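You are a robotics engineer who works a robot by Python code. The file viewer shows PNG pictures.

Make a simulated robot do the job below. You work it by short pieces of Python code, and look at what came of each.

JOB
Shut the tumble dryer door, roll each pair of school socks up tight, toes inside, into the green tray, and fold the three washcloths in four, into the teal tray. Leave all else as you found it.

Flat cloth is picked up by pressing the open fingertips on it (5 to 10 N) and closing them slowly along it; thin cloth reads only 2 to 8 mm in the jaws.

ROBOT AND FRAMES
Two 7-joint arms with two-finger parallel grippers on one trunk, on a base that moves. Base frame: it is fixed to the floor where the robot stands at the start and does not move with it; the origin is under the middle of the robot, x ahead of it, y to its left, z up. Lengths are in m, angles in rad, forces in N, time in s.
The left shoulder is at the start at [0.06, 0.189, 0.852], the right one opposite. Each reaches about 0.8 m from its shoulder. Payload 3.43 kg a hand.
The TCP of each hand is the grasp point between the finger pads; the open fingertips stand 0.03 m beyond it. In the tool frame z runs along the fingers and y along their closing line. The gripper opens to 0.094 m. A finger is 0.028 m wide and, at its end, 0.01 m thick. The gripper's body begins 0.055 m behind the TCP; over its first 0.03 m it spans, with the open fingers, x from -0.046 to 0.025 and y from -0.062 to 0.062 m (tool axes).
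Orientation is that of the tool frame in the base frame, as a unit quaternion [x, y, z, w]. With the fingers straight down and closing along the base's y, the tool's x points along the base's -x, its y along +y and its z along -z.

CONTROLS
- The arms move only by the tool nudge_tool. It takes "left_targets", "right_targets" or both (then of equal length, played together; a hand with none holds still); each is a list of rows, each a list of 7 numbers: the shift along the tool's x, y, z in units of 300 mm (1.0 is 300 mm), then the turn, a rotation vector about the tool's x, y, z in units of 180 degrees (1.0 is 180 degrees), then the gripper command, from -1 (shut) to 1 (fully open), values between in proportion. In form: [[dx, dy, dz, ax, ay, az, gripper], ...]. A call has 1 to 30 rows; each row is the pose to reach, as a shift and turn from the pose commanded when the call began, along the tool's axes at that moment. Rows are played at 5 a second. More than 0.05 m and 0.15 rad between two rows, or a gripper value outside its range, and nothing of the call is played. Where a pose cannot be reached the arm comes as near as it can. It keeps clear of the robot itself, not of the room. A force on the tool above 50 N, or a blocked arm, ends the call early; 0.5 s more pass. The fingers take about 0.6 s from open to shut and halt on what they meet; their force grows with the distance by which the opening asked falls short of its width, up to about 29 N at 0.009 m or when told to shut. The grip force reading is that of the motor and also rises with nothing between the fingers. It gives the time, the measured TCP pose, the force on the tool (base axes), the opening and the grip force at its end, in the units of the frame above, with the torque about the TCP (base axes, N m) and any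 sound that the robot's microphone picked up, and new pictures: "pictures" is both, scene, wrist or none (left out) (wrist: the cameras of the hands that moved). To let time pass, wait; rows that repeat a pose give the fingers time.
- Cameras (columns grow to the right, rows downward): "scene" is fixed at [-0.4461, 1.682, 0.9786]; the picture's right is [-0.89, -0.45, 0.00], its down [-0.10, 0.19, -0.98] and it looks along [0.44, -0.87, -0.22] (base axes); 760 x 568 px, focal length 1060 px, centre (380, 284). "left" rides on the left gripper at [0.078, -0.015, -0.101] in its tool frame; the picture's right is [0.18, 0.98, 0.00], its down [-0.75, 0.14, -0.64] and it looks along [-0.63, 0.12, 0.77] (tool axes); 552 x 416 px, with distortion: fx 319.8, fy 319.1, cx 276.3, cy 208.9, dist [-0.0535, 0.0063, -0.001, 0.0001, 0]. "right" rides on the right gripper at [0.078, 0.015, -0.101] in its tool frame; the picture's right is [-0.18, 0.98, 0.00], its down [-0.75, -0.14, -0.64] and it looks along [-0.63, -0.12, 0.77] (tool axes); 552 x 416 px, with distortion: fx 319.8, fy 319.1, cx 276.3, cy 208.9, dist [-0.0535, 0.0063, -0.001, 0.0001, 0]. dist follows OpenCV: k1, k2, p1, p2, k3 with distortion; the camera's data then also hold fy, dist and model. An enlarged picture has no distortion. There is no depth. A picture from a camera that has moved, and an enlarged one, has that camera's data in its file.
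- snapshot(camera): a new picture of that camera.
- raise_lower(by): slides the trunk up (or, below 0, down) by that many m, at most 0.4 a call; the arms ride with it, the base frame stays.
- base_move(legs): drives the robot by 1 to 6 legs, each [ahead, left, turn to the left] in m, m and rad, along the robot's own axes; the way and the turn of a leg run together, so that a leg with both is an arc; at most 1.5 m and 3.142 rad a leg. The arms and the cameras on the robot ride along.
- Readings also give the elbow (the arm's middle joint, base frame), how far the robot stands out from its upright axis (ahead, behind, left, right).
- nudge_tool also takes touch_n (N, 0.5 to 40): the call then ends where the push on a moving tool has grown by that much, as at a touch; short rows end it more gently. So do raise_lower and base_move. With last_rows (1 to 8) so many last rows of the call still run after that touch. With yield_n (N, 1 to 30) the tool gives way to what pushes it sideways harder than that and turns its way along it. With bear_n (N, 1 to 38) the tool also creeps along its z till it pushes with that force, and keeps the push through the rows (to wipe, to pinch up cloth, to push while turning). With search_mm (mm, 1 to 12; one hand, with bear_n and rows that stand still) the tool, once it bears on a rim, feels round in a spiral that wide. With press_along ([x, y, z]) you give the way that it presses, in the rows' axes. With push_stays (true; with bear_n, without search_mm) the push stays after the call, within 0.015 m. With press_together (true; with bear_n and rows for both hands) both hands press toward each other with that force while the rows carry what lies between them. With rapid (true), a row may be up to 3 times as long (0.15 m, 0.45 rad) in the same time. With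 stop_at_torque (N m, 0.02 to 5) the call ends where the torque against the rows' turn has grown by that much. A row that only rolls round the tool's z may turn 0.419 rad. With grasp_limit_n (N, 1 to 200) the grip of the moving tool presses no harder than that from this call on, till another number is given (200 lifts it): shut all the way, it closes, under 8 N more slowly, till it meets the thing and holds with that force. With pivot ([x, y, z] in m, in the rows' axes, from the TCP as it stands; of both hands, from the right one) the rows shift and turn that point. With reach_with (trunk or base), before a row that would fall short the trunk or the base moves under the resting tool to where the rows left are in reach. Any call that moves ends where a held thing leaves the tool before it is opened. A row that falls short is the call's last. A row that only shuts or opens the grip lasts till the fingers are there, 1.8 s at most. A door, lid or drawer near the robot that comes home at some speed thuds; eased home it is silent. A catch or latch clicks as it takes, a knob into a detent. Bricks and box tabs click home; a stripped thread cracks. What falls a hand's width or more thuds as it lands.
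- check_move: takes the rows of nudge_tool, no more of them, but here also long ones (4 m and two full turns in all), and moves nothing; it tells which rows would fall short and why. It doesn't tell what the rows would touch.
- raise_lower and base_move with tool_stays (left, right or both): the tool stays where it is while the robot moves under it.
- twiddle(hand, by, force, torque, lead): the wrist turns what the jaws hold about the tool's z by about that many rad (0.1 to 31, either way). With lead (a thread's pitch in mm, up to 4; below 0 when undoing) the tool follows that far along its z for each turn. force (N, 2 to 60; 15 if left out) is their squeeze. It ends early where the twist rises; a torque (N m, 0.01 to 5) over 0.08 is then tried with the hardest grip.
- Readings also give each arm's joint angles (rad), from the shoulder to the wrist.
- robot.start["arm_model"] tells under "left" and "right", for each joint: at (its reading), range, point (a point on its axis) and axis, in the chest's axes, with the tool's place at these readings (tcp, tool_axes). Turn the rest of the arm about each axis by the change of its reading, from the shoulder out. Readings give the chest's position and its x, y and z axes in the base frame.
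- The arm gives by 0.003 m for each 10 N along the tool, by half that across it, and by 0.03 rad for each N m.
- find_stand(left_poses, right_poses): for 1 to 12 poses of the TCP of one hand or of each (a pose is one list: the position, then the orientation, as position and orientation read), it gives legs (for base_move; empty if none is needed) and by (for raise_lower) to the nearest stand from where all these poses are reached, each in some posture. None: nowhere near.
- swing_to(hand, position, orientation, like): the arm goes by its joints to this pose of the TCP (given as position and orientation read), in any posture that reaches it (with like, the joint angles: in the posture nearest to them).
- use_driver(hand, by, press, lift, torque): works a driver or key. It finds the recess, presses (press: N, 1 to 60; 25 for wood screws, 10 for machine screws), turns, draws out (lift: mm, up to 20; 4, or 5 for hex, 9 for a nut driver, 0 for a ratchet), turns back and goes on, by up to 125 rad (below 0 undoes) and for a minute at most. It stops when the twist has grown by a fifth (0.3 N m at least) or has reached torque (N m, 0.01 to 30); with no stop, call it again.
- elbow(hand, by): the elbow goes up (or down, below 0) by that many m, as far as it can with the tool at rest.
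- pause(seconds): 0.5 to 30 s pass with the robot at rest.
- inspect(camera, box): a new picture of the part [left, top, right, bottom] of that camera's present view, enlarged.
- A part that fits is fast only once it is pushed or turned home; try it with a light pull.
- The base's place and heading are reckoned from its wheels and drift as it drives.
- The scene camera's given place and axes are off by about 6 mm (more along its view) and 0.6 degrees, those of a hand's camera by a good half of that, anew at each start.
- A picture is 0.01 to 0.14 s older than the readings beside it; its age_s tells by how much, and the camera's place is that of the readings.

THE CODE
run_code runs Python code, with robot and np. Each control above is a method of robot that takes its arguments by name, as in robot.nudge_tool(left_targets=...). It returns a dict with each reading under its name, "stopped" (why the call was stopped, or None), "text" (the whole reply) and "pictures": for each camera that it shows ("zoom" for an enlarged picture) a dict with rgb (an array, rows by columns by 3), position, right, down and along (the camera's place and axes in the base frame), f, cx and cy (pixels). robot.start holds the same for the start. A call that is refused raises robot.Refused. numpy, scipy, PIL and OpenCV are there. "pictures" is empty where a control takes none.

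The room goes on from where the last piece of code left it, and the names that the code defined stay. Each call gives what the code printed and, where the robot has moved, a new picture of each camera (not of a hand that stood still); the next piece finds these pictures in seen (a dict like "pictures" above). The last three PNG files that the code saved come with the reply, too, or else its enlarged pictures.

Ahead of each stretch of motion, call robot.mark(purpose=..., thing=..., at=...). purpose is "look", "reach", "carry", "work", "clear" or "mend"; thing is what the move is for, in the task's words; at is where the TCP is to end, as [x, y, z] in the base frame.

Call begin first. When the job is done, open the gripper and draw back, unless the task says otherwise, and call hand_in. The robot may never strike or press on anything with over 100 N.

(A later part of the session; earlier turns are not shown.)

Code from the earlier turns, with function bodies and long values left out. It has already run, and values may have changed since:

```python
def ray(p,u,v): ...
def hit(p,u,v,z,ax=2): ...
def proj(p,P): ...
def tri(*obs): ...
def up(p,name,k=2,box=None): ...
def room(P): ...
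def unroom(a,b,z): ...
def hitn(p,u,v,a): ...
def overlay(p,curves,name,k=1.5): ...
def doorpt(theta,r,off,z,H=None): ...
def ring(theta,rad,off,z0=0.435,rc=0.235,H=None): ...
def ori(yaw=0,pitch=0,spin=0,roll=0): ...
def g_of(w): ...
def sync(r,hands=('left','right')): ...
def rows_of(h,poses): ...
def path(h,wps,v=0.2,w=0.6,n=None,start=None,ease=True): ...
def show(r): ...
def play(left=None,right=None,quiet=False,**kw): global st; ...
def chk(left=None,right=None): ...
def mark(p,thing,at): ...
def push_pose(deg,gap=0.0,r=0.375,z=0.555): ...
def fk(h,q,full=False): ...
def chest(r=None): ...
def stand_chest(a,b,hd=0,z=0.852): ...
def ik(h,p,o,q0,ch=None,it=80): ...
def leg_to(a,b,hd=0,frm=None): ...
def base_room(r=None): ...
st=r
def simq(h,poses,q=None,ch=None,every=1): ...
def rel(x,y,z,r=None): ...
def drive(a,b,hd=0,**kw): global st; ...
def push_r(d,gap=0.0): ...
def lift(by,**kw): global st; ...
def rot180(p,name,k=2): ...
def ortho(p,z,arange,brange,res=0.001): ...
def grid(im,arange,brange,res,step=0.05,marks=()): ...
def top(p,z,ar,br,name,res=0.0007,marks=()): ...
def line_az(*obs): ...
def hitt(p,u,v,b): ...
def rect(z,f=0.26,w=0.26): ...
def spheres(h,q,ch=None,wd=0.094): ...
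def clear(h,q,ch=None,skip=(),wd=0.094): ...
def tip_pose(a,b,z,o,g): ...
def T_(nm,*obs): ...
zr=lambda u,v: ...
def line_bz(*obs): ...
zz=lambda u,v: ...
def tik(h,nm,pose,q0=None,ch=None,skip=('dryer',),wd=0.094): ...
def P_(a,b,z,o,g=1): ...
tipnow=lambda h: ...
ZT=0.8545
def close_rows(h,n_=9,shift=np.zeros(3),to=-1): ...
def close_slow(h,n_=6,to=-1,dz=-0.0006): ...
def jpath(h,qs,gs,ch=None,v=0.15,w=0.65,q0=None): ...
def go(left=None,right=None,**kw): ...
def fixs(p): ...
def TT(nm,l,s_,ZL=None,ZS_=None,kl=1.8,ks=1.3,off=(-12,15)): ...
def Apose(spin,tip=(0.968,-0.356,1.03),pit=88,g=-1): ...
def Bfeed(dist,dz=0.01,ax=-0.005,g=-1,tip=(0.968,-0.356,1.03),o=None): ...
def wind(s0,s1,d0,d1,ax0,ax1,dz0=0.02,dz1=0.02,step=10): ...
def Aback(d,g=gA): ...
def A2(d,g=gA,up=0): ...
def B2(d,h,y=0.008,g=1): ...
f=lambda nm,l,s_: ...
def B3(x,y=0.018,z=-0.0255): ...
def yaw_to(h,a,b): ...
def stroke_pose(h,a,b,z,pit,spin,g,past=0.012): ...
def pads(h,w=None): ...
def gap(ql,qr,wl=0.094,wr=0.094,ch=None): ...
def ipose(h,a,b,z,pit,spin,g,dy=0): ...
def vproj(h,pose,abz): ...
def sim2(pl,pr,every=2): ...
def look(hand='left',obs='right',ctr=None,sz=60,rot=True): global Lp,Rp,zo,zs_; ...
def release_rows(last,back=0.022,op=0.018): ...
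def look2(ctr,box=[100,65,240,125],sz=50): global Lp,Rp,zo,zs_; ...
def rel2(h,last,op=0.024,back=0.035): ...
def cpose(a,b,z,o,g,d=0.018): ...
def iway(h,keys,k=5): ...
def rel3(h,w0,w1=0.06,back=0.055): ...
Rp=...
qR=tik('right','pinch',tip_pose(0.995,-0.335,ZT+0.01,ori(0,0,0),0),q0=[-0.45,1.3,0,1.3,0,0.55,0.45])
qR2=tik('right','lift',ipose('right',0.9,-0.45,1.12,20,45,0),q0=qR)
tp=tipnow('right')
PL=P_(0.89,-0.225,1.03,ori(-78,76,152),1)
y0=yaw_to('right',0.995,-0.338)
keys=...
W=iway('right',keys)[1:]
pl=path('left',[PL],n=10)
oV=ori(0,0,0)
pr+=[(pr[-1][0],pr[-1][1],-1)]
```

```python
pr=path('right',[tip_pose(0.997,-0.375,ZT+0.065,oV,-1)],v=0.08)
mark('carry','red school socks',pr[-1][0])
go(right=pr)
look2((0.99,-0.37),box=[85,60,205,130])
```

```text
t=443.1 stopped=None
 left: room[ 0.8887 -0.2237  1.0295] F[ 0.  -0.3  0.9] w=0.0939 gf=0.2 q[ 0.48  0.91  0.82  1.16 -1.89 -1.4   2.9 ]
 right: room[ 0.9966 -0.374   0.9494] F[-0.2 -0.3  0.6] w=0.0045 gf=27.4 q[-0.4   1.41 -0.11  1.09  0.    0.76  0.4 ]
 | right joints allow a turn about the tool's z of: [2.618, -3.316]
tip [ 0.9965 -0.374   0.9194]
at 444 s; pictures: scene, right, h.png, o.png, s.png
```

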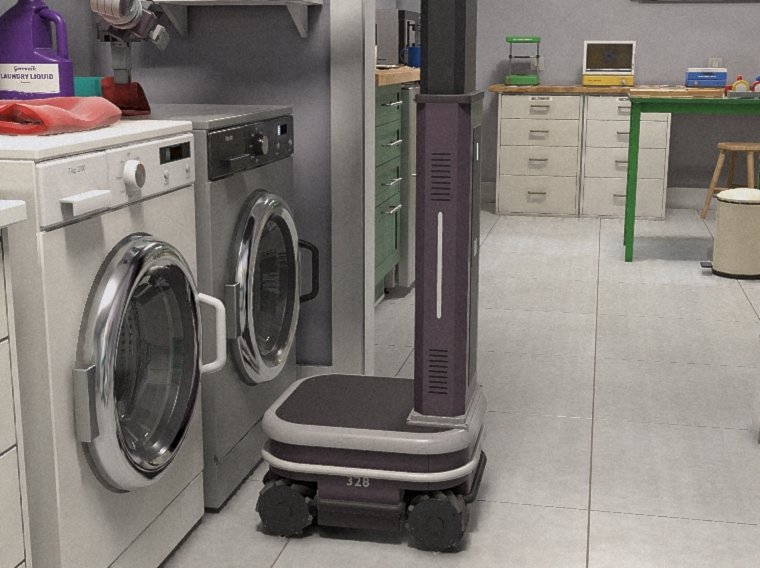

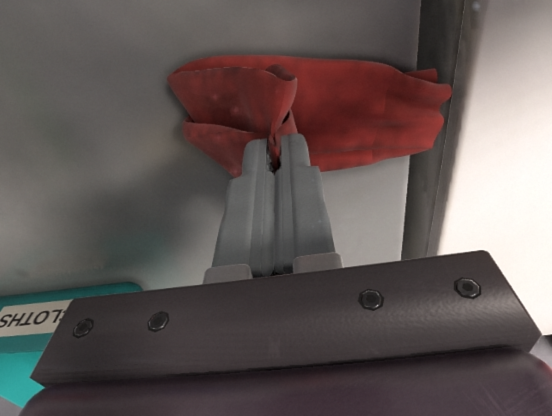

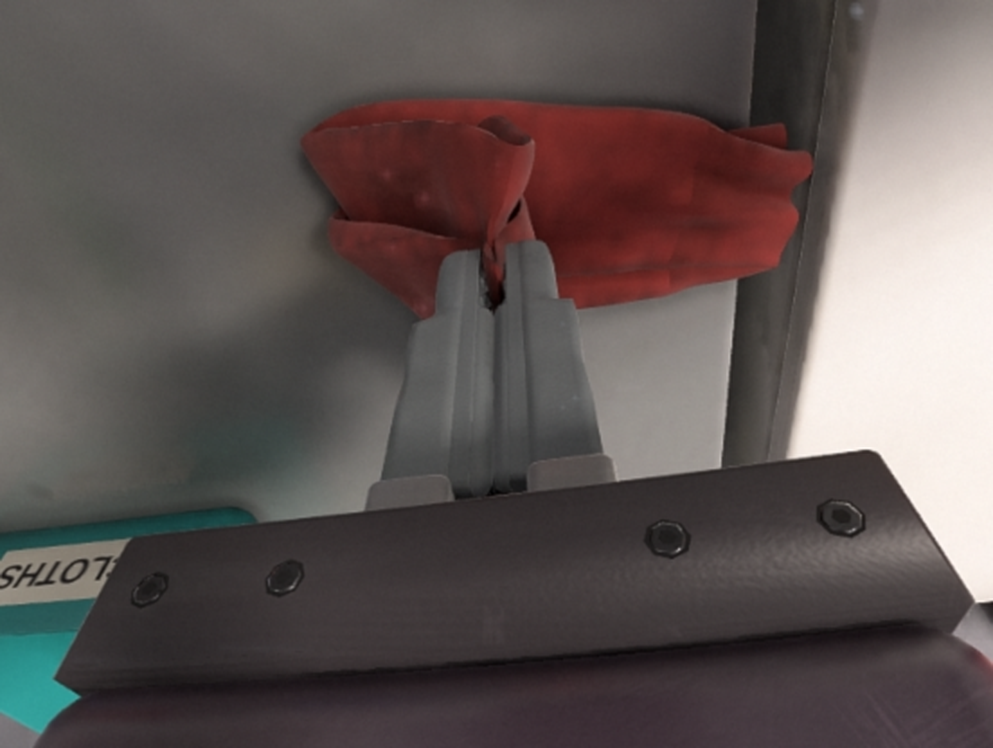

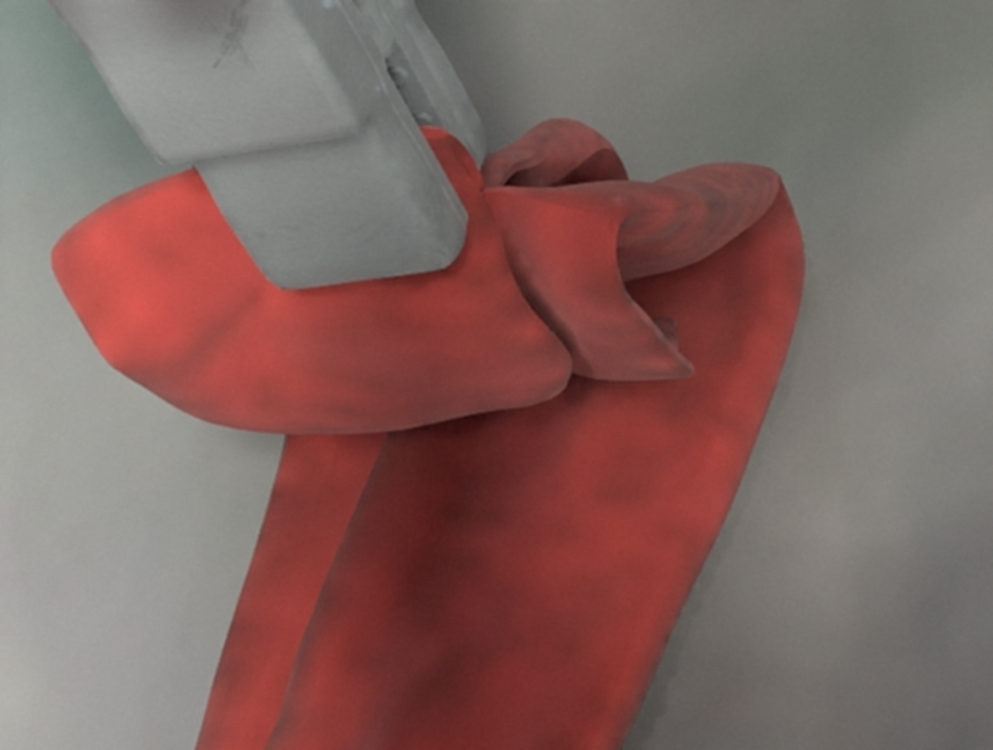

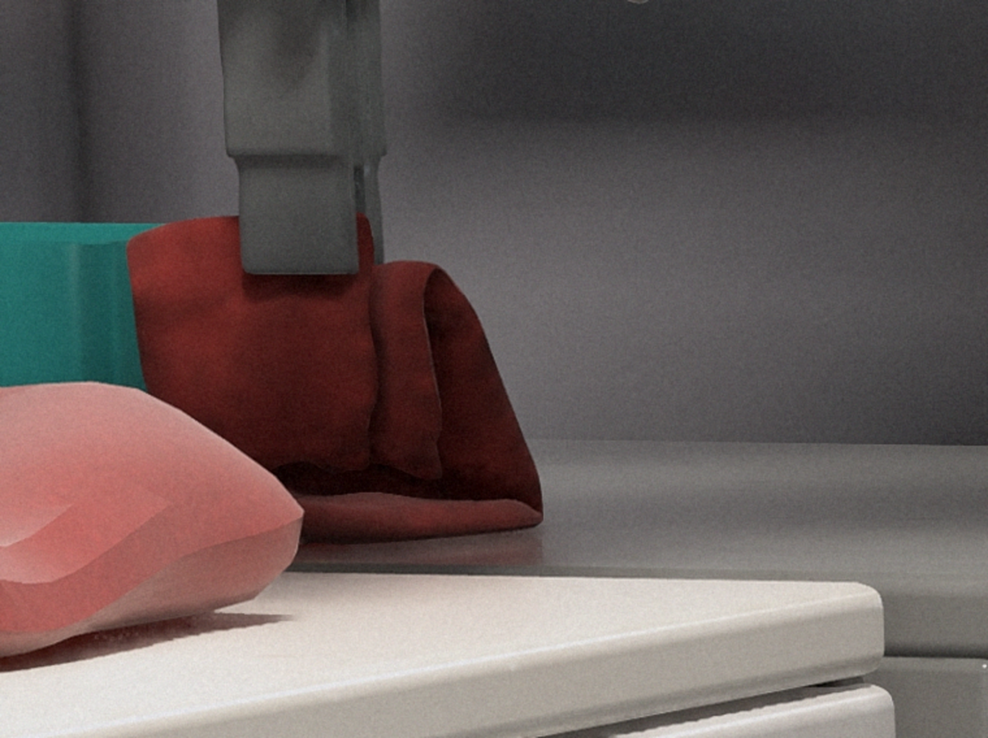

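```python
q=np.array(st['right_joint angles'])
for k_ in [(0.96,-0.42,1.02,8,10),(0.89,-0.47,1.11,15,45),(0.82,-0.51,1.135,15,75),(0.745,-0.53,1.12,8,88),(0.735,-0.535,1.07,8,90),(0.80,-0.545,1.03,25,95),(0.92,-0.56,0.97,40,100),(1.05,-0.57,0.915,48,105)]:
    q=tik('right',str(k_),ipose('right',*k_,-1),q0=q,wd=0.01)
print([ (j['range']) for j in robot.start['arm_model']['right']['joints']] if 'joints' in robot.start['arm_model']['right'] else robot.start['arm_model']['right'])
```

```text
(0.96, -0.42, 1.02, 8, 10) [-0.34  0.91 -0.01  1.67  0.    0.43 -0.18] 0.0 {}
(0.89, -0.47, 1.11, 15, 45) [-0.28  0.46  0.03  2.15  0.    0.23 -0.79] 0.0002 {}
(0.82, -0.51, 1.135, 15, 75) [-0.22  0.22  0.05  2.42  0.01  0.18 -1.32] 0.0001 {}
(0.745, -0.53, 1.12, 8, 88) [-0.21  0.1   0.14  2.57  0.01  0.19 -1.55] 0.0001 {}
(0.735, -0.535, 1.07, 8, 90) [-0.2   0.21  0.31  2.54 -0.02 -0.06 -1.56] 0.0002 {}
(0.8, -0.545, 1.03, 25, 95) [-0.12  0.38  0.5   2.42 -0.01 -0.6  -1.66] 0.0001 {}
(0.92, -0.56, 0.97, 40, 100) [-0.05  0.72  0.57  2.   -0.01 -0.85 -1.75] 0.0 {}
(1.05, -0.57, 0.915, 48, 105) [-0.02  1.1   0.43  1.49 -0.01 -0.72 -1.83] 0.0001 {}
{'at': [-0.10804, 0.4023, 0.61069, 2.11691, -0.00977, 0.00628, 0.11711], 'range': [[-2.25147, 2.25147], [-0.31416, 2.70526], [-0.45379, 1.65806], [0.03491, 2.56563], [-2.86234, 2.86234], [-2.00713, 0.95993], [-3.00197, 3.00197]], 'point': [[0.0587, -0.1889, -0.0995], [0.0585, -0.1889, 0.0005], [0.1201, -0.1822, 0.1467], [0.2721, -0.1657, 0.2016], [0.3078, -0.1619, 0.1155], [0.3102, -0.1616, -0.0684], [0.3107, -0.1616, -0.1384]], 'axis': [[0.0017, 0.0001, -1.0], [-0.1079, 0.9942, -0.0001], [-0.1079, 0.9942, -0.0001], [-0.1079, 0.9942, -0.0001], [0.0135, 0.0014, -0.9999], [-0.1175, 0.9931, -0.0002], [0.0072, 0.0006, -1.0]], 'slides': [False, False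, False, False, False, False, False], 'tcp': [0.3117, -0.1615, -0.2734], 'tool_axes': [[-1.0, -0.0007, -0.0072], [-0.0007, 1.0, 0.0006], [0.0072, 0.0006, -1.0]]}
at 444 s; pictures: none, as the robot has not moved
```

```python
tp=tipnow('right')
keys=[(tp[0],tp[1],tp[2],0,-yaw_to('right',tp[0],tp[1]),-1,0),(0.975,-0.425,1.02,5,-5,-1,0),(0.91,-0.47,1.115,8,35,-1,0),(0.83,-0.51,1.135,8,70,-1,0),(0.75,-0.53,1.125,5,85,-1,0)]
W=iway('right',keys)[1:]
pr=path('right',W,v=0.13,w=0.55)
sim2(None,pr,3)
mark('carry','red school socks',W[-1][0])
if go(right=pr):
    robot.pause(seconds=0.5)
    Lp=robot.snapshot(camera='left')['pictures']['left'];Rp=robot.snapshot(camera='right')['pictures']['right'];up(Rp,'h.png',1.8);up(Lp,'o.png',1.8)
    zs_=robot.inspect(camera='scene',box=[150,0,350,150])['pictures']['zoom'];up(zs_,'s.png',1.3)
```

```text
0 [ 0.48  0.91  0.82  1.16 -1.89 -1.4   2.9 ] 0 [-0.39  1.35 -0.1   1.16  0.    0.72  0.38] 0.0 (0.09, 'fing', 'body') {} {}
3 [ 0.48  0.91  0.82  1.16 -1.89 -1.4   2.9 ] 0 [-0.35  1.15 -0.07  1.38  0.    0.62  0.25] 0.0 (0.107, 'fing', 'fing') {} {}
6 [ 0.48  0.91  0.82  1.16 -1.89 -1.4   2.9 ] 0 [-0.31  0.92 -0.04  1.62  0.    0.55  0.01] 0.0 (0.129, 'fing', 'fing') {} {}
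9 [ 0.48  0.91  0.82  1.16 -1.89 -1.4   2.9 ] 0 [-0.29  0.69 -0.03  1.84  0.    0.51 -0.36] 0.0 (0.172, 'fing', 'fing') {} {}
12 [ 0.48  0.91  0.82  1.16 -1.89 -1.4   2.9 ] 0 [-0.26  0.51 -0.02  2.04  0.    0.47 -0.75] 0.0 (0.229, 'fing', 'fing') {} {}
15 [ 0.48  0.91  0.82  1.16 -1.89 -1.4   2.9 ] 0 [-0.23  0.37  0.01  2.21  0.    0.42 -1.1 ] 0.0 (0.256, 'up1', 'up1') {} {}
18 [ 0.48  0.91  0.82  1.16 -1.89 -1.4   2.9 ] 0 [-0.21  0.23  0.04  2.4   0.    0.34 -1.37] 0.0 (0.258, 'up1', 'up1') {} {}
21 [ 0.48  0.91  0.82  1.16 -1.89 -1.4   2.9 ] 0 [-0.21  0.15  0.07  2.54  0.    0.29 -1.49] 0.0 (0.258, 'up1', 'up1') {} {}
t=448.5 stopped=None
 left: room[ 0.889  -0.2246  1.0299] F[ 0.  -0.3  0.9] w=0.0939 gf=0.1 q[ 0.48  0.91  0.81  1.15 -1.89 -1.4   2.9 ]
 right: room[ 0.7463 -0.5303  1.1549] F[0.  0.4 0.2] w=0.0042 gf=26.8 q[-0.22  0.11  0.14  2.5   0.    0.3  -1.48]
 | right joints allow a turn about the tool's z of: [4.538, -1.571]
at 450 s; pictures: scene, right, h.png, o.png, s.png
```

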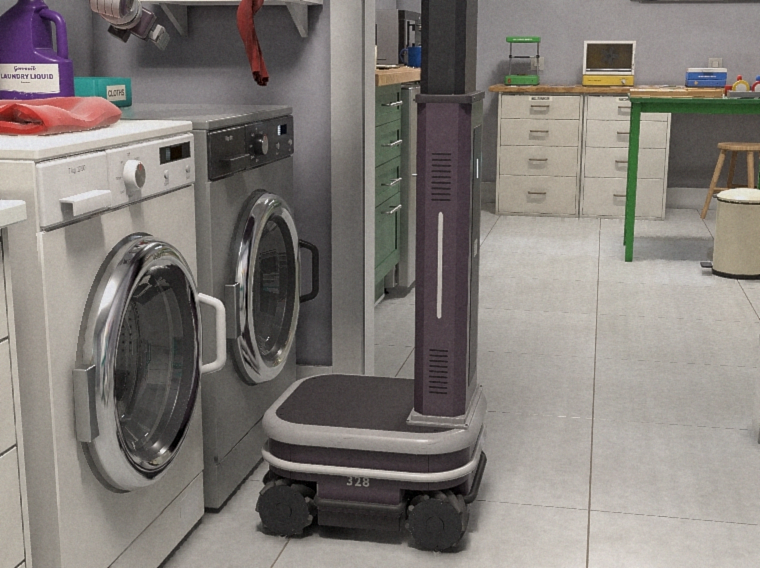

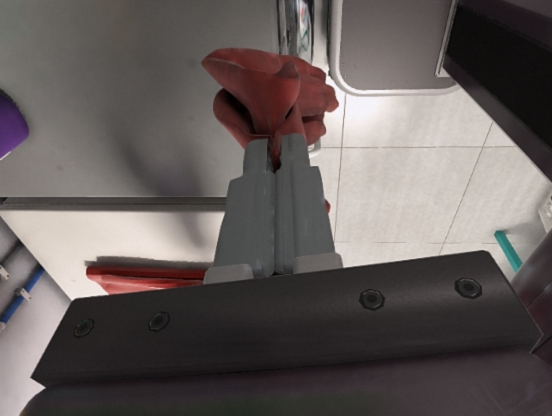

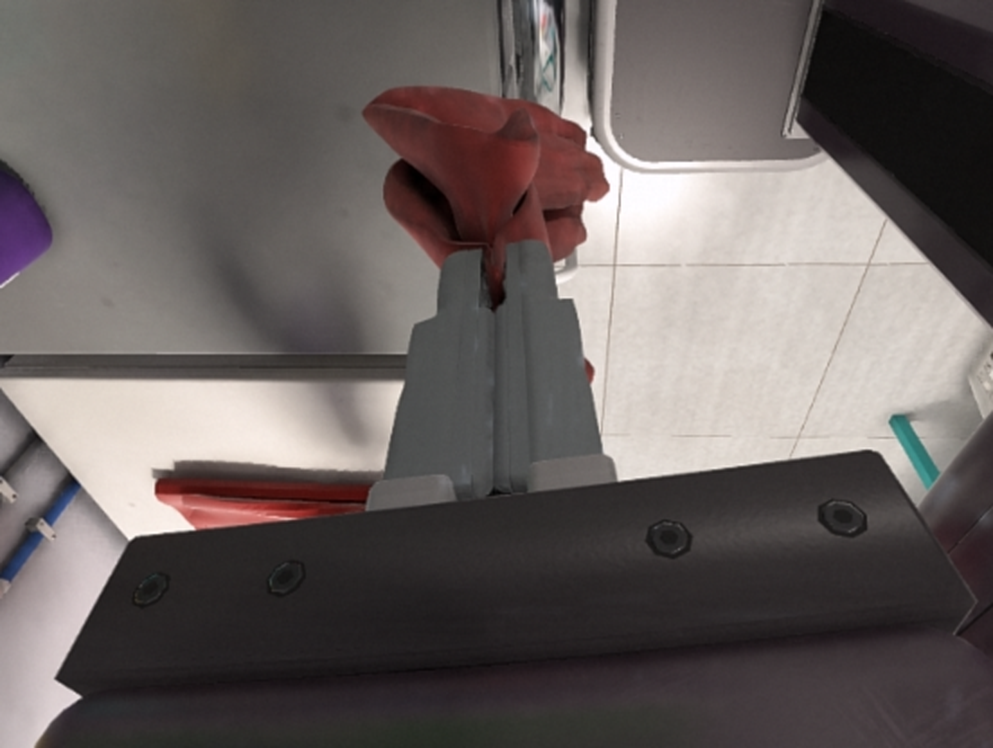

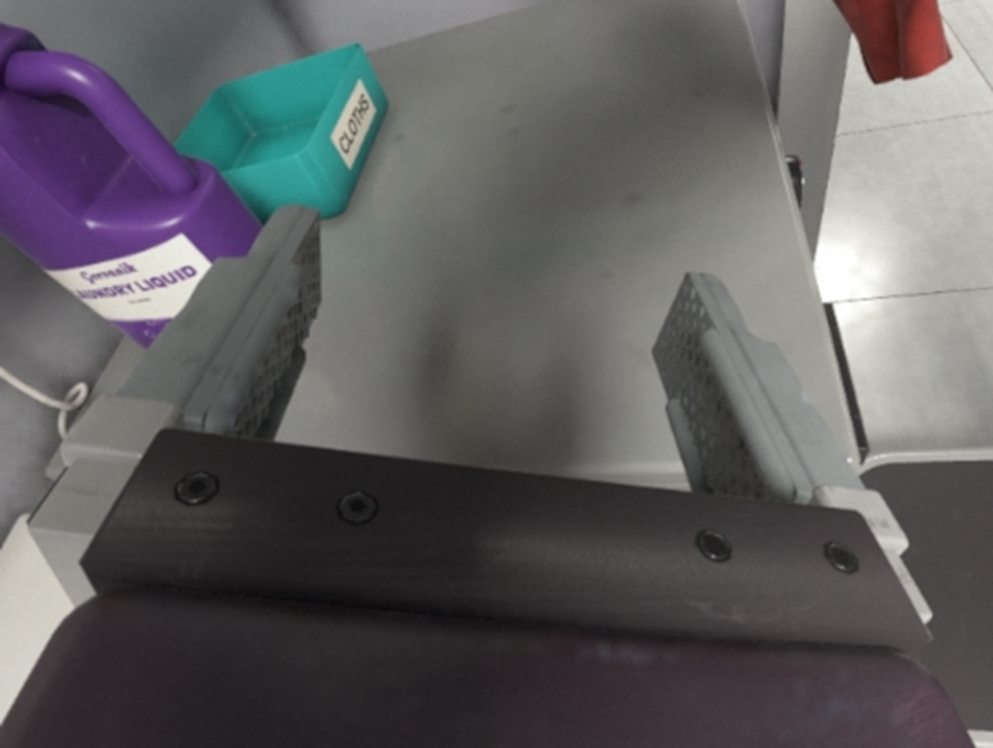

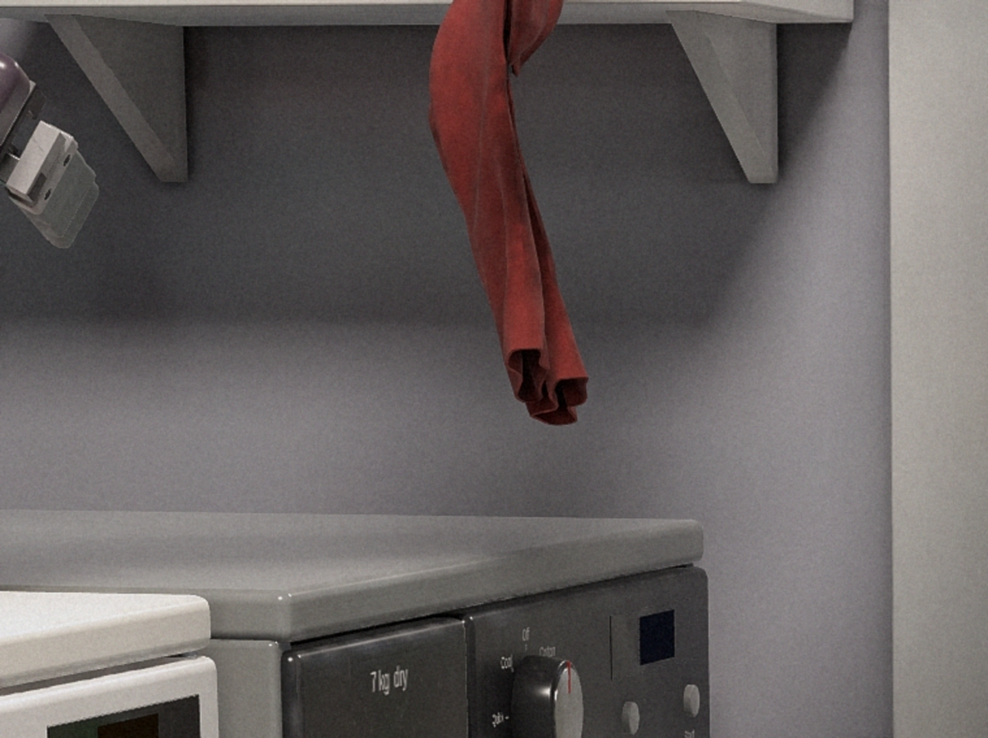

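```python
keys=[(0.75,-0.53,1.125,5,85,-1,0),(0.748,-0.532,1.06,6,86,-1,0),(0.80,-0.54,1.015,20,90,-1,0),(0.92,-0.555,0.96,38,92,-1,4),(1.04,-0.57,0.915,48,92,-1,10)]
W=iway('right',keys)[1:]
pr=path('right',W,v=0.12,w=0.55)
sim2(None,pr,3)
mark('work','red school socks',W[-1][0])
if go(right=pr):
    look2((0.96,-0.55),sz=70)
    top(Lp,0.862,(0.78,1.10),(-0.68,-0.44),'t.png',res=0.0004)
```

```text
0 [ 0.48  0.91  0.81  1.15 -1.89 -1.4   2.9 ] 0 [-0.21  0.15  0.17  2.49  0.    0.23 -1.49] 0.0 (0.258, 'up1', 'up1') {} {}
3 [ 0.48  0.91  0.81  1.15 -1.89 -1.4   2.9 ] 0 [-0.21  0.29  0.28  2.47 -0.01 -0.01 -1.49] 0.0 (0.257, 'up1', 'up1') {} {}
6 [ 0.48  0.91  0.81  1.15 -1.89 -1.4   2.9 ] 0 [-0.15  0.45  0.44  2.38 -0.   -0.46 -1.57] 0.0 (0.257, 'up1', 'up1') {} {}
9 [ 0.48  0.91  0.81  1.15 -1.89 -1.4   2.9 ] 0 [-0.07  0.64  0.51  2.16 -0.04 -0.73 -1.61] 0.0 (0.258, 'up1', 'up1') {} {}
12 [ 0.48  0.91  0.81  1.15 -1.89 -1.4   2.9 ] 0 [-0.01  0.83  0.5   1.92 -0.12 -0.82 -1.63] 0.0 (0.258, 'up1', 'up1') {} {}
15 [ 0.48  0.91  0.81  1.15 -1.89 -1.4   2.9 ] 0 [ 0.03  0.99  0.45  1.72 -0.2  -0.81 -1.61] 0.0 (0.258, 'up1', 'up1') {} {}
18 [ 0.48  0.91  0.81  1.15 -1.89 -1.4   2.9 ] 0 [ 0.06  1.12  0.39  1.55 -0.28 -0.75 -1.57] 0.0 (0.258, 'up1', 'up1') {} {}
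t=454.3 stopped=None
 left: room[ 0.889  -0.2247  1.0299] F[ 0.  -0.3  0.7] w=0.0939 gf=0.0 q[ 0.48  0.91  0.82  1.16 -1.89 -1.4   2.9 ]
 right: room[ 1.0177 -0.574   0.9351] F[-1.8  0.1 -0.5] w=0.0042 gf=25.7 q[ 0.06  1.06  0.49  1.49 -0.3  -0.74 -1.56]
 | right joints allow a turn about the tool's z of: [4.538, -1.396]
tip [ 1.0395 -0.5694  0.915 ]
at 454 s; pictures: scene, right, o.png, s.png, t.png
```

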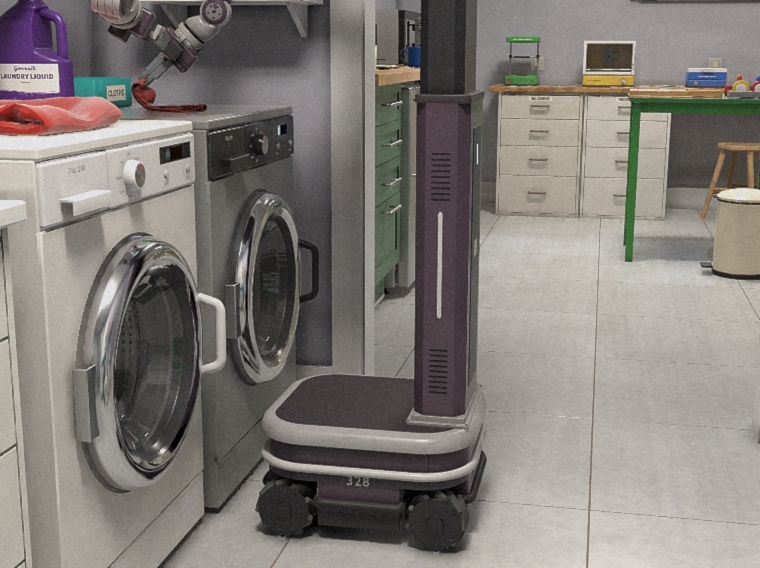

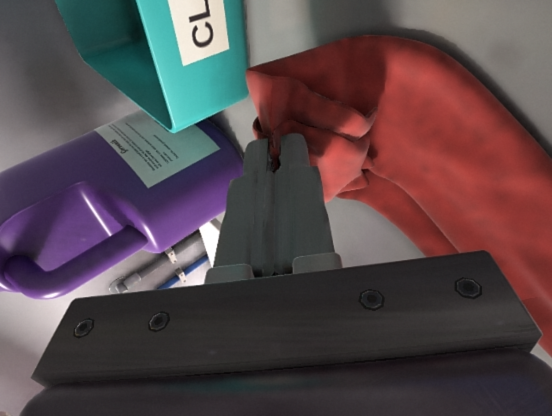

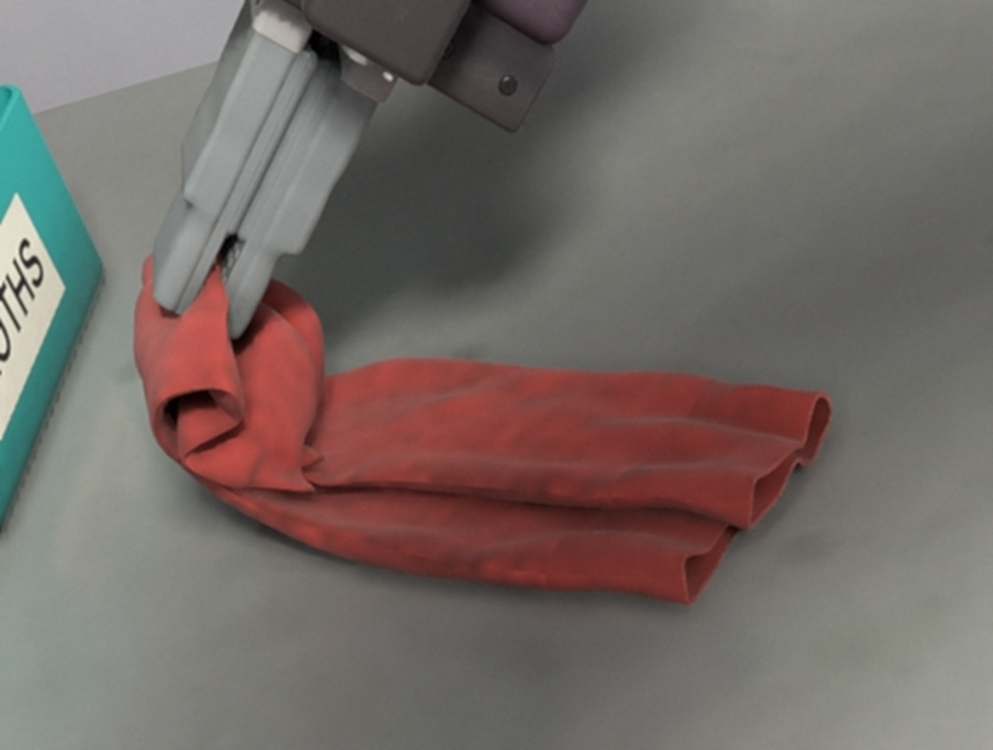

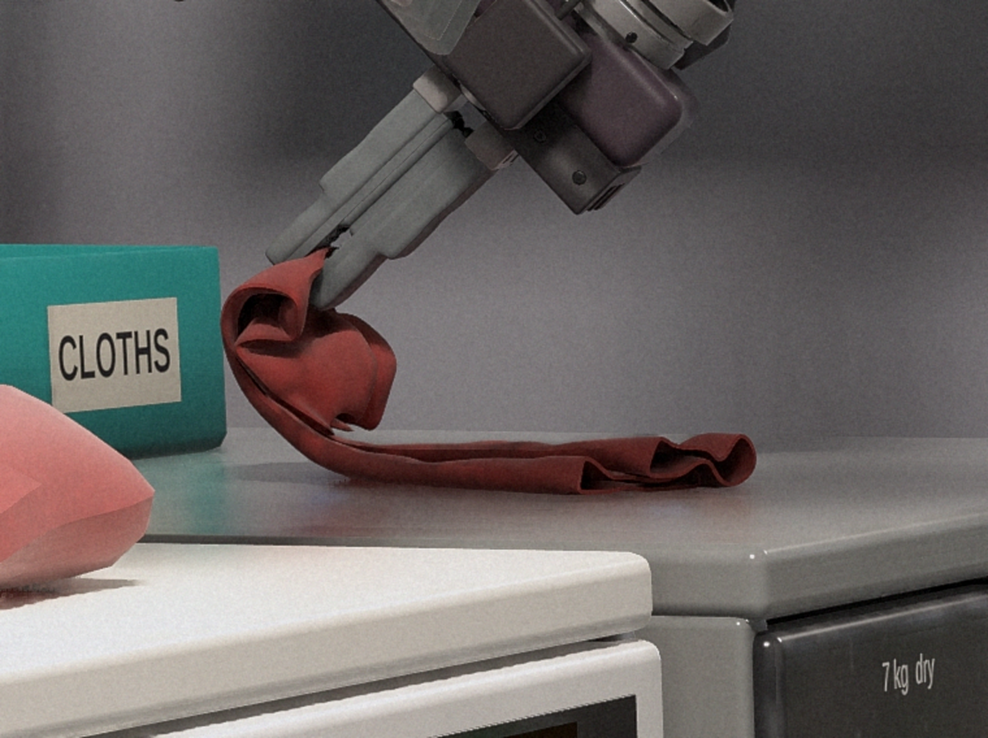

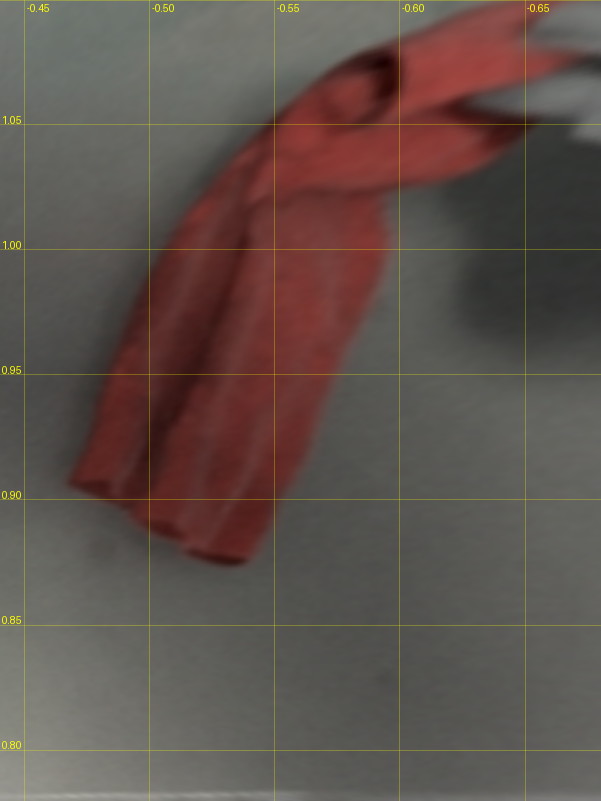

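```python
keys=[(1.04,-0.57,0.915,48,92,-1,10),(1.005,-0.565,ZT+0.054,58,90,-1,0),(0.978,-0.56,ZT+0.04,62,90,-1,-9),(0.985,-0.561,ZT+0.029,58,90,-1,-11),(0.997,-0.563,ZT+0.026,57,90,-1,-11)]
W=iway('right',keys)[1:]
pr=path('right',W,v=0.06,w=0.55)
if go(right=pr):
    look2((0.99,-0.55),sz=45)
```

```text
t=456.7 stopped=None
 left: room[ 0.8893 -0.2245  1.0298] F[-0.1 -0.3  0.6] w=0.0939 gf=0.1 q[ 0.48  0.91  0.82  1.16 -1.89 -1.4   2.9 ]
 right: room[ 0.9723 -0.5586  0.8972] F[-2.7 -0.2 -0.5] w=0.0039 gf=25.8 q[-0.17  1.18  0.62  1.45  0.3  -1.11 -1.53]
 | right joints allow a turn about the tool's z of: [4.538, -1.396]
tip [ 0.9972 -0.5623  0.8809]
at 457 s; pictures: scene, right, h.png, o.png, s.png
```

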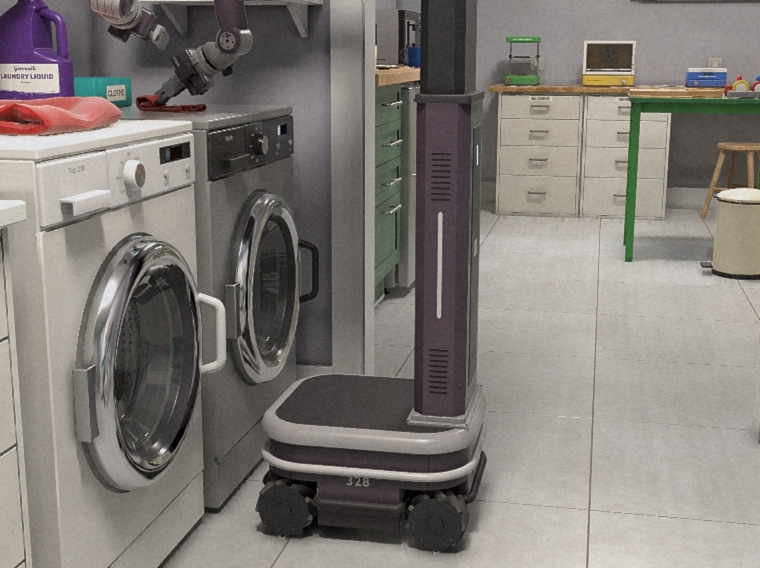

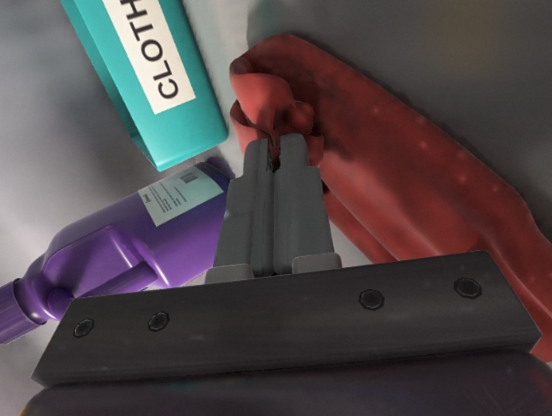

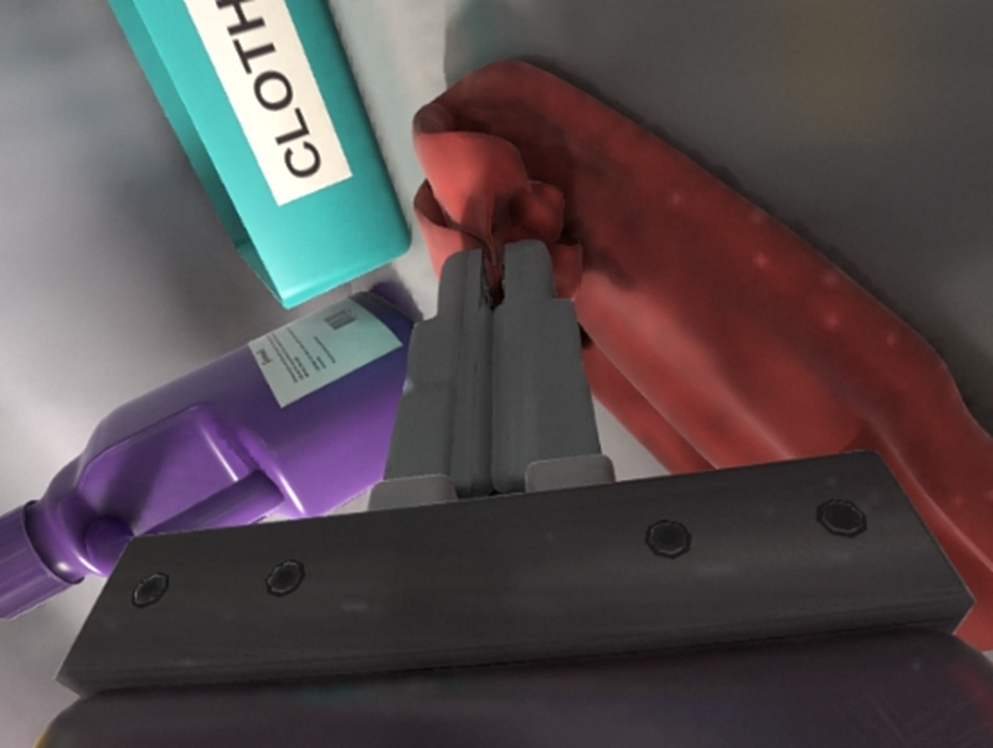

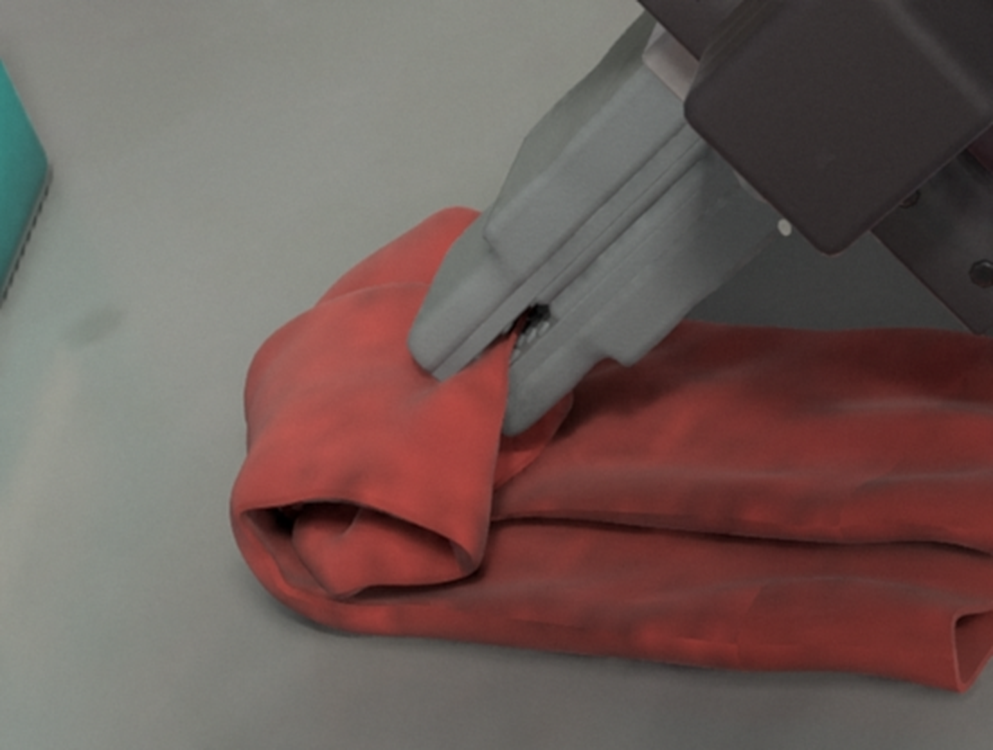

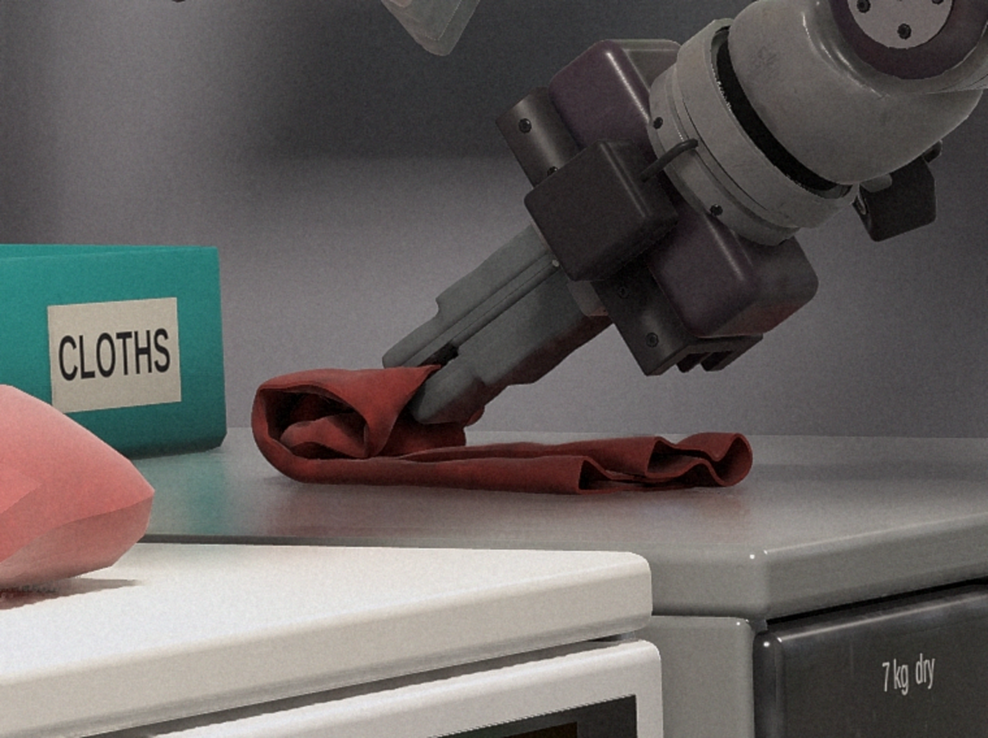

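```python
keys=[(0.997,-0.563,ZT+0.026,57,90,-1,-11),(0.992,-0.562,ZT+0.052,64,90,-1,-10),(0.972,-0.559,ZT+0.048,68,90,-1,-11),(0.953,-0.555,ZT+0.033,61,90,-1,-11)]
W=iway('right',keys)[1:]
pr=path('right',W,v=0.06,w=0.55)
mark('mend','red school socks',W[-1][0])
if go(right=pr):
    look2((0.98,-0.55),sz=45)
```

```text
t=458.5 stopped=None
 left: room[ 0.8892 -0.2244  1.0298] F[ 0.  -0.3  0.7] w=0.0939 gf=0.0 q[ 0.48  0.91  0.82  1.16 -1.89 -1.4   2.9 ]
 right: room[ 0.927  -0.551   0.9023] F[-2.5 -0.2 -0.6] w=0.0039 gf=25.9 q[-0.22  1.17  0.73  1.52  0.31 -1.32 -1.47]
 | right joints allow a turn about the tool's z of: [4.538, -1.396]
tip [ 0.953  -0.5544  0.8877]
at 459 s; pictures: scene, right, h.png, o.png, s.png
```

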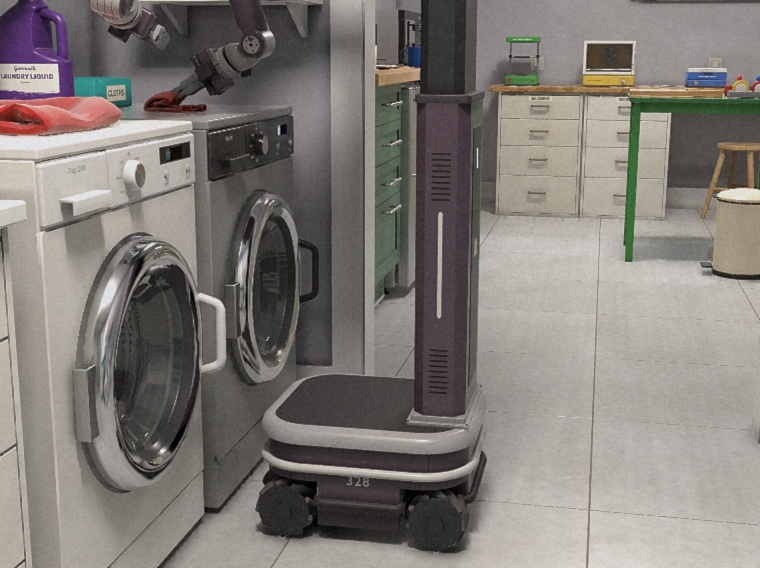

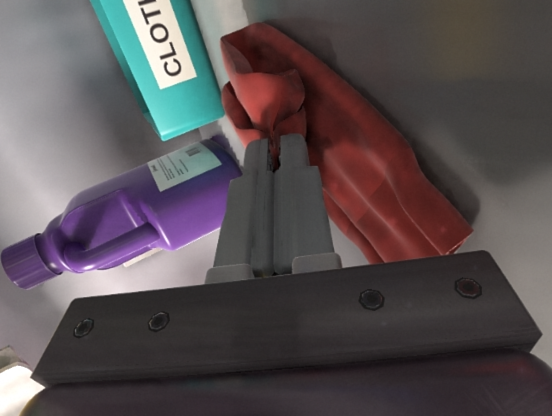

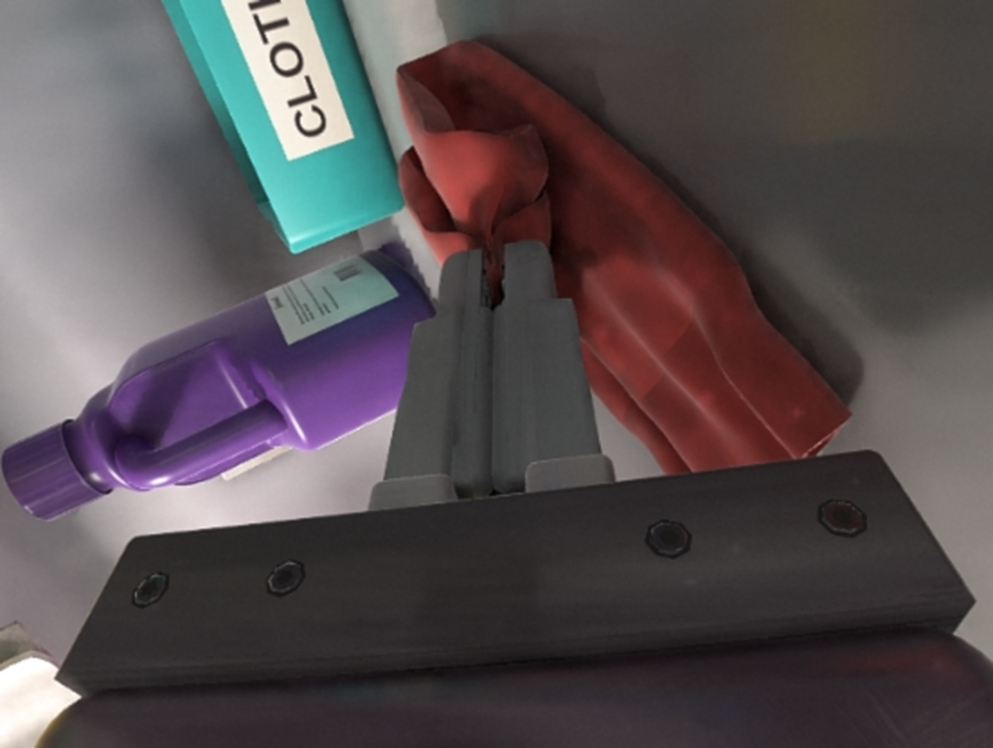

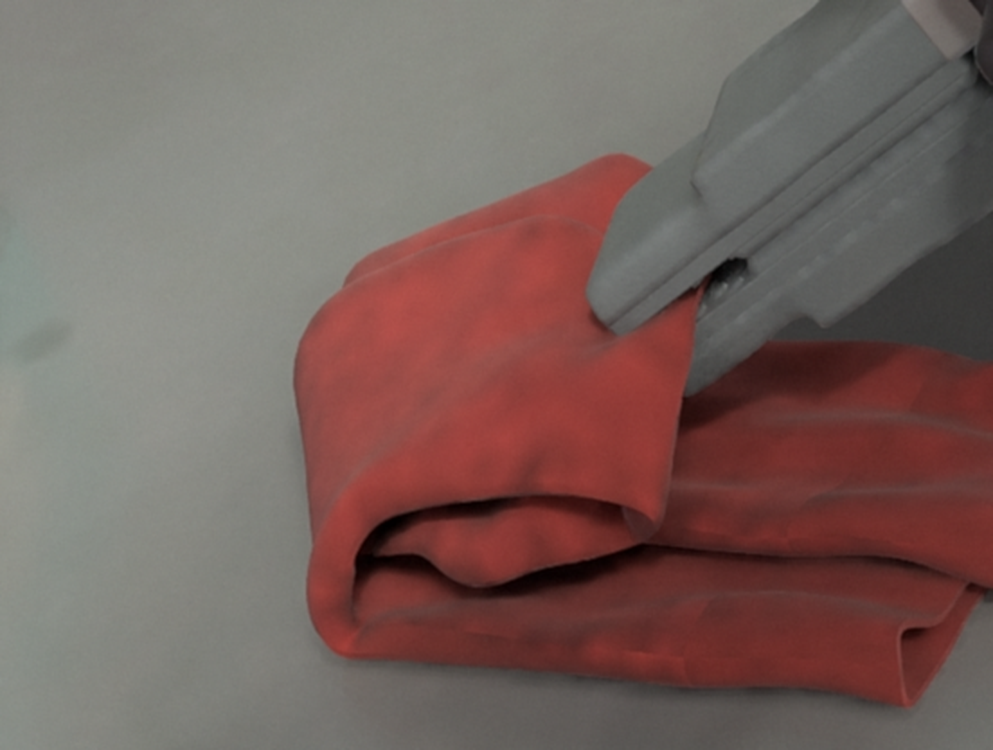

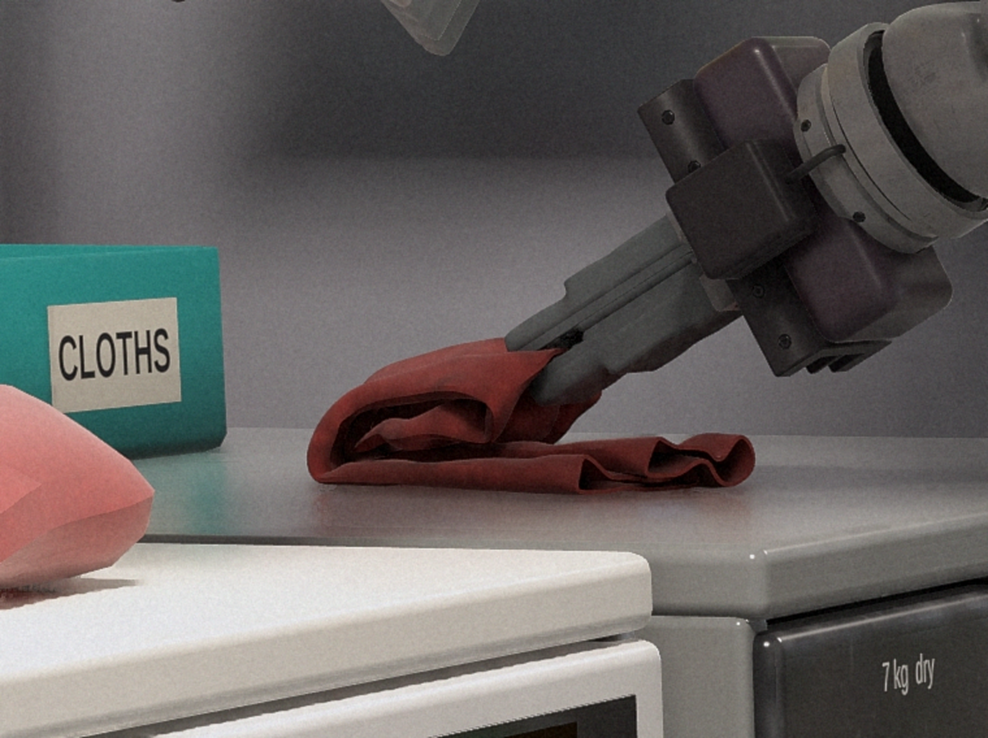

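```python
keys=[(0.953,-0.555,ZT+0.033,61,90,-1,-11),(0.965,-0.557,ZT+0.027,58,90,-1,-11),(0.983,-0.560,ZT+0.025,57,90,-1,-11)]
W=iway('right',keys)[1:]
pr=path('right',W,v=0.04,w=0.55)
mark('work','red school socks',W[-1][0])
if go(right=pr):
    look2((0.99,-0.55),sz=40)
```

```text
t=460.1 stopped=None
 left: room[ 0.8892 -0.2244  1.0298] F[ 0.  -0.3  0.8] w=0.0939 gf=0.0 q[ 0.48  0.91  0.82  1.16 -1.89 -1.4   2.9 ]
 right: room[ 0.9579 -0.5564  0.8967] F[-2.1 -0.4 -0.6] w=0.0039 gf=25.4 q[-0.18  1.17  0.66  1.48  0.29 -1.14 -1.51]
 | right joints allow a turn about the tool's z of: [4.538, -1.396]
tip [ 0.9827 -0.5599  0.8803]
at 460 s; pictures: scene, right, h.png, o.png, s.png
```

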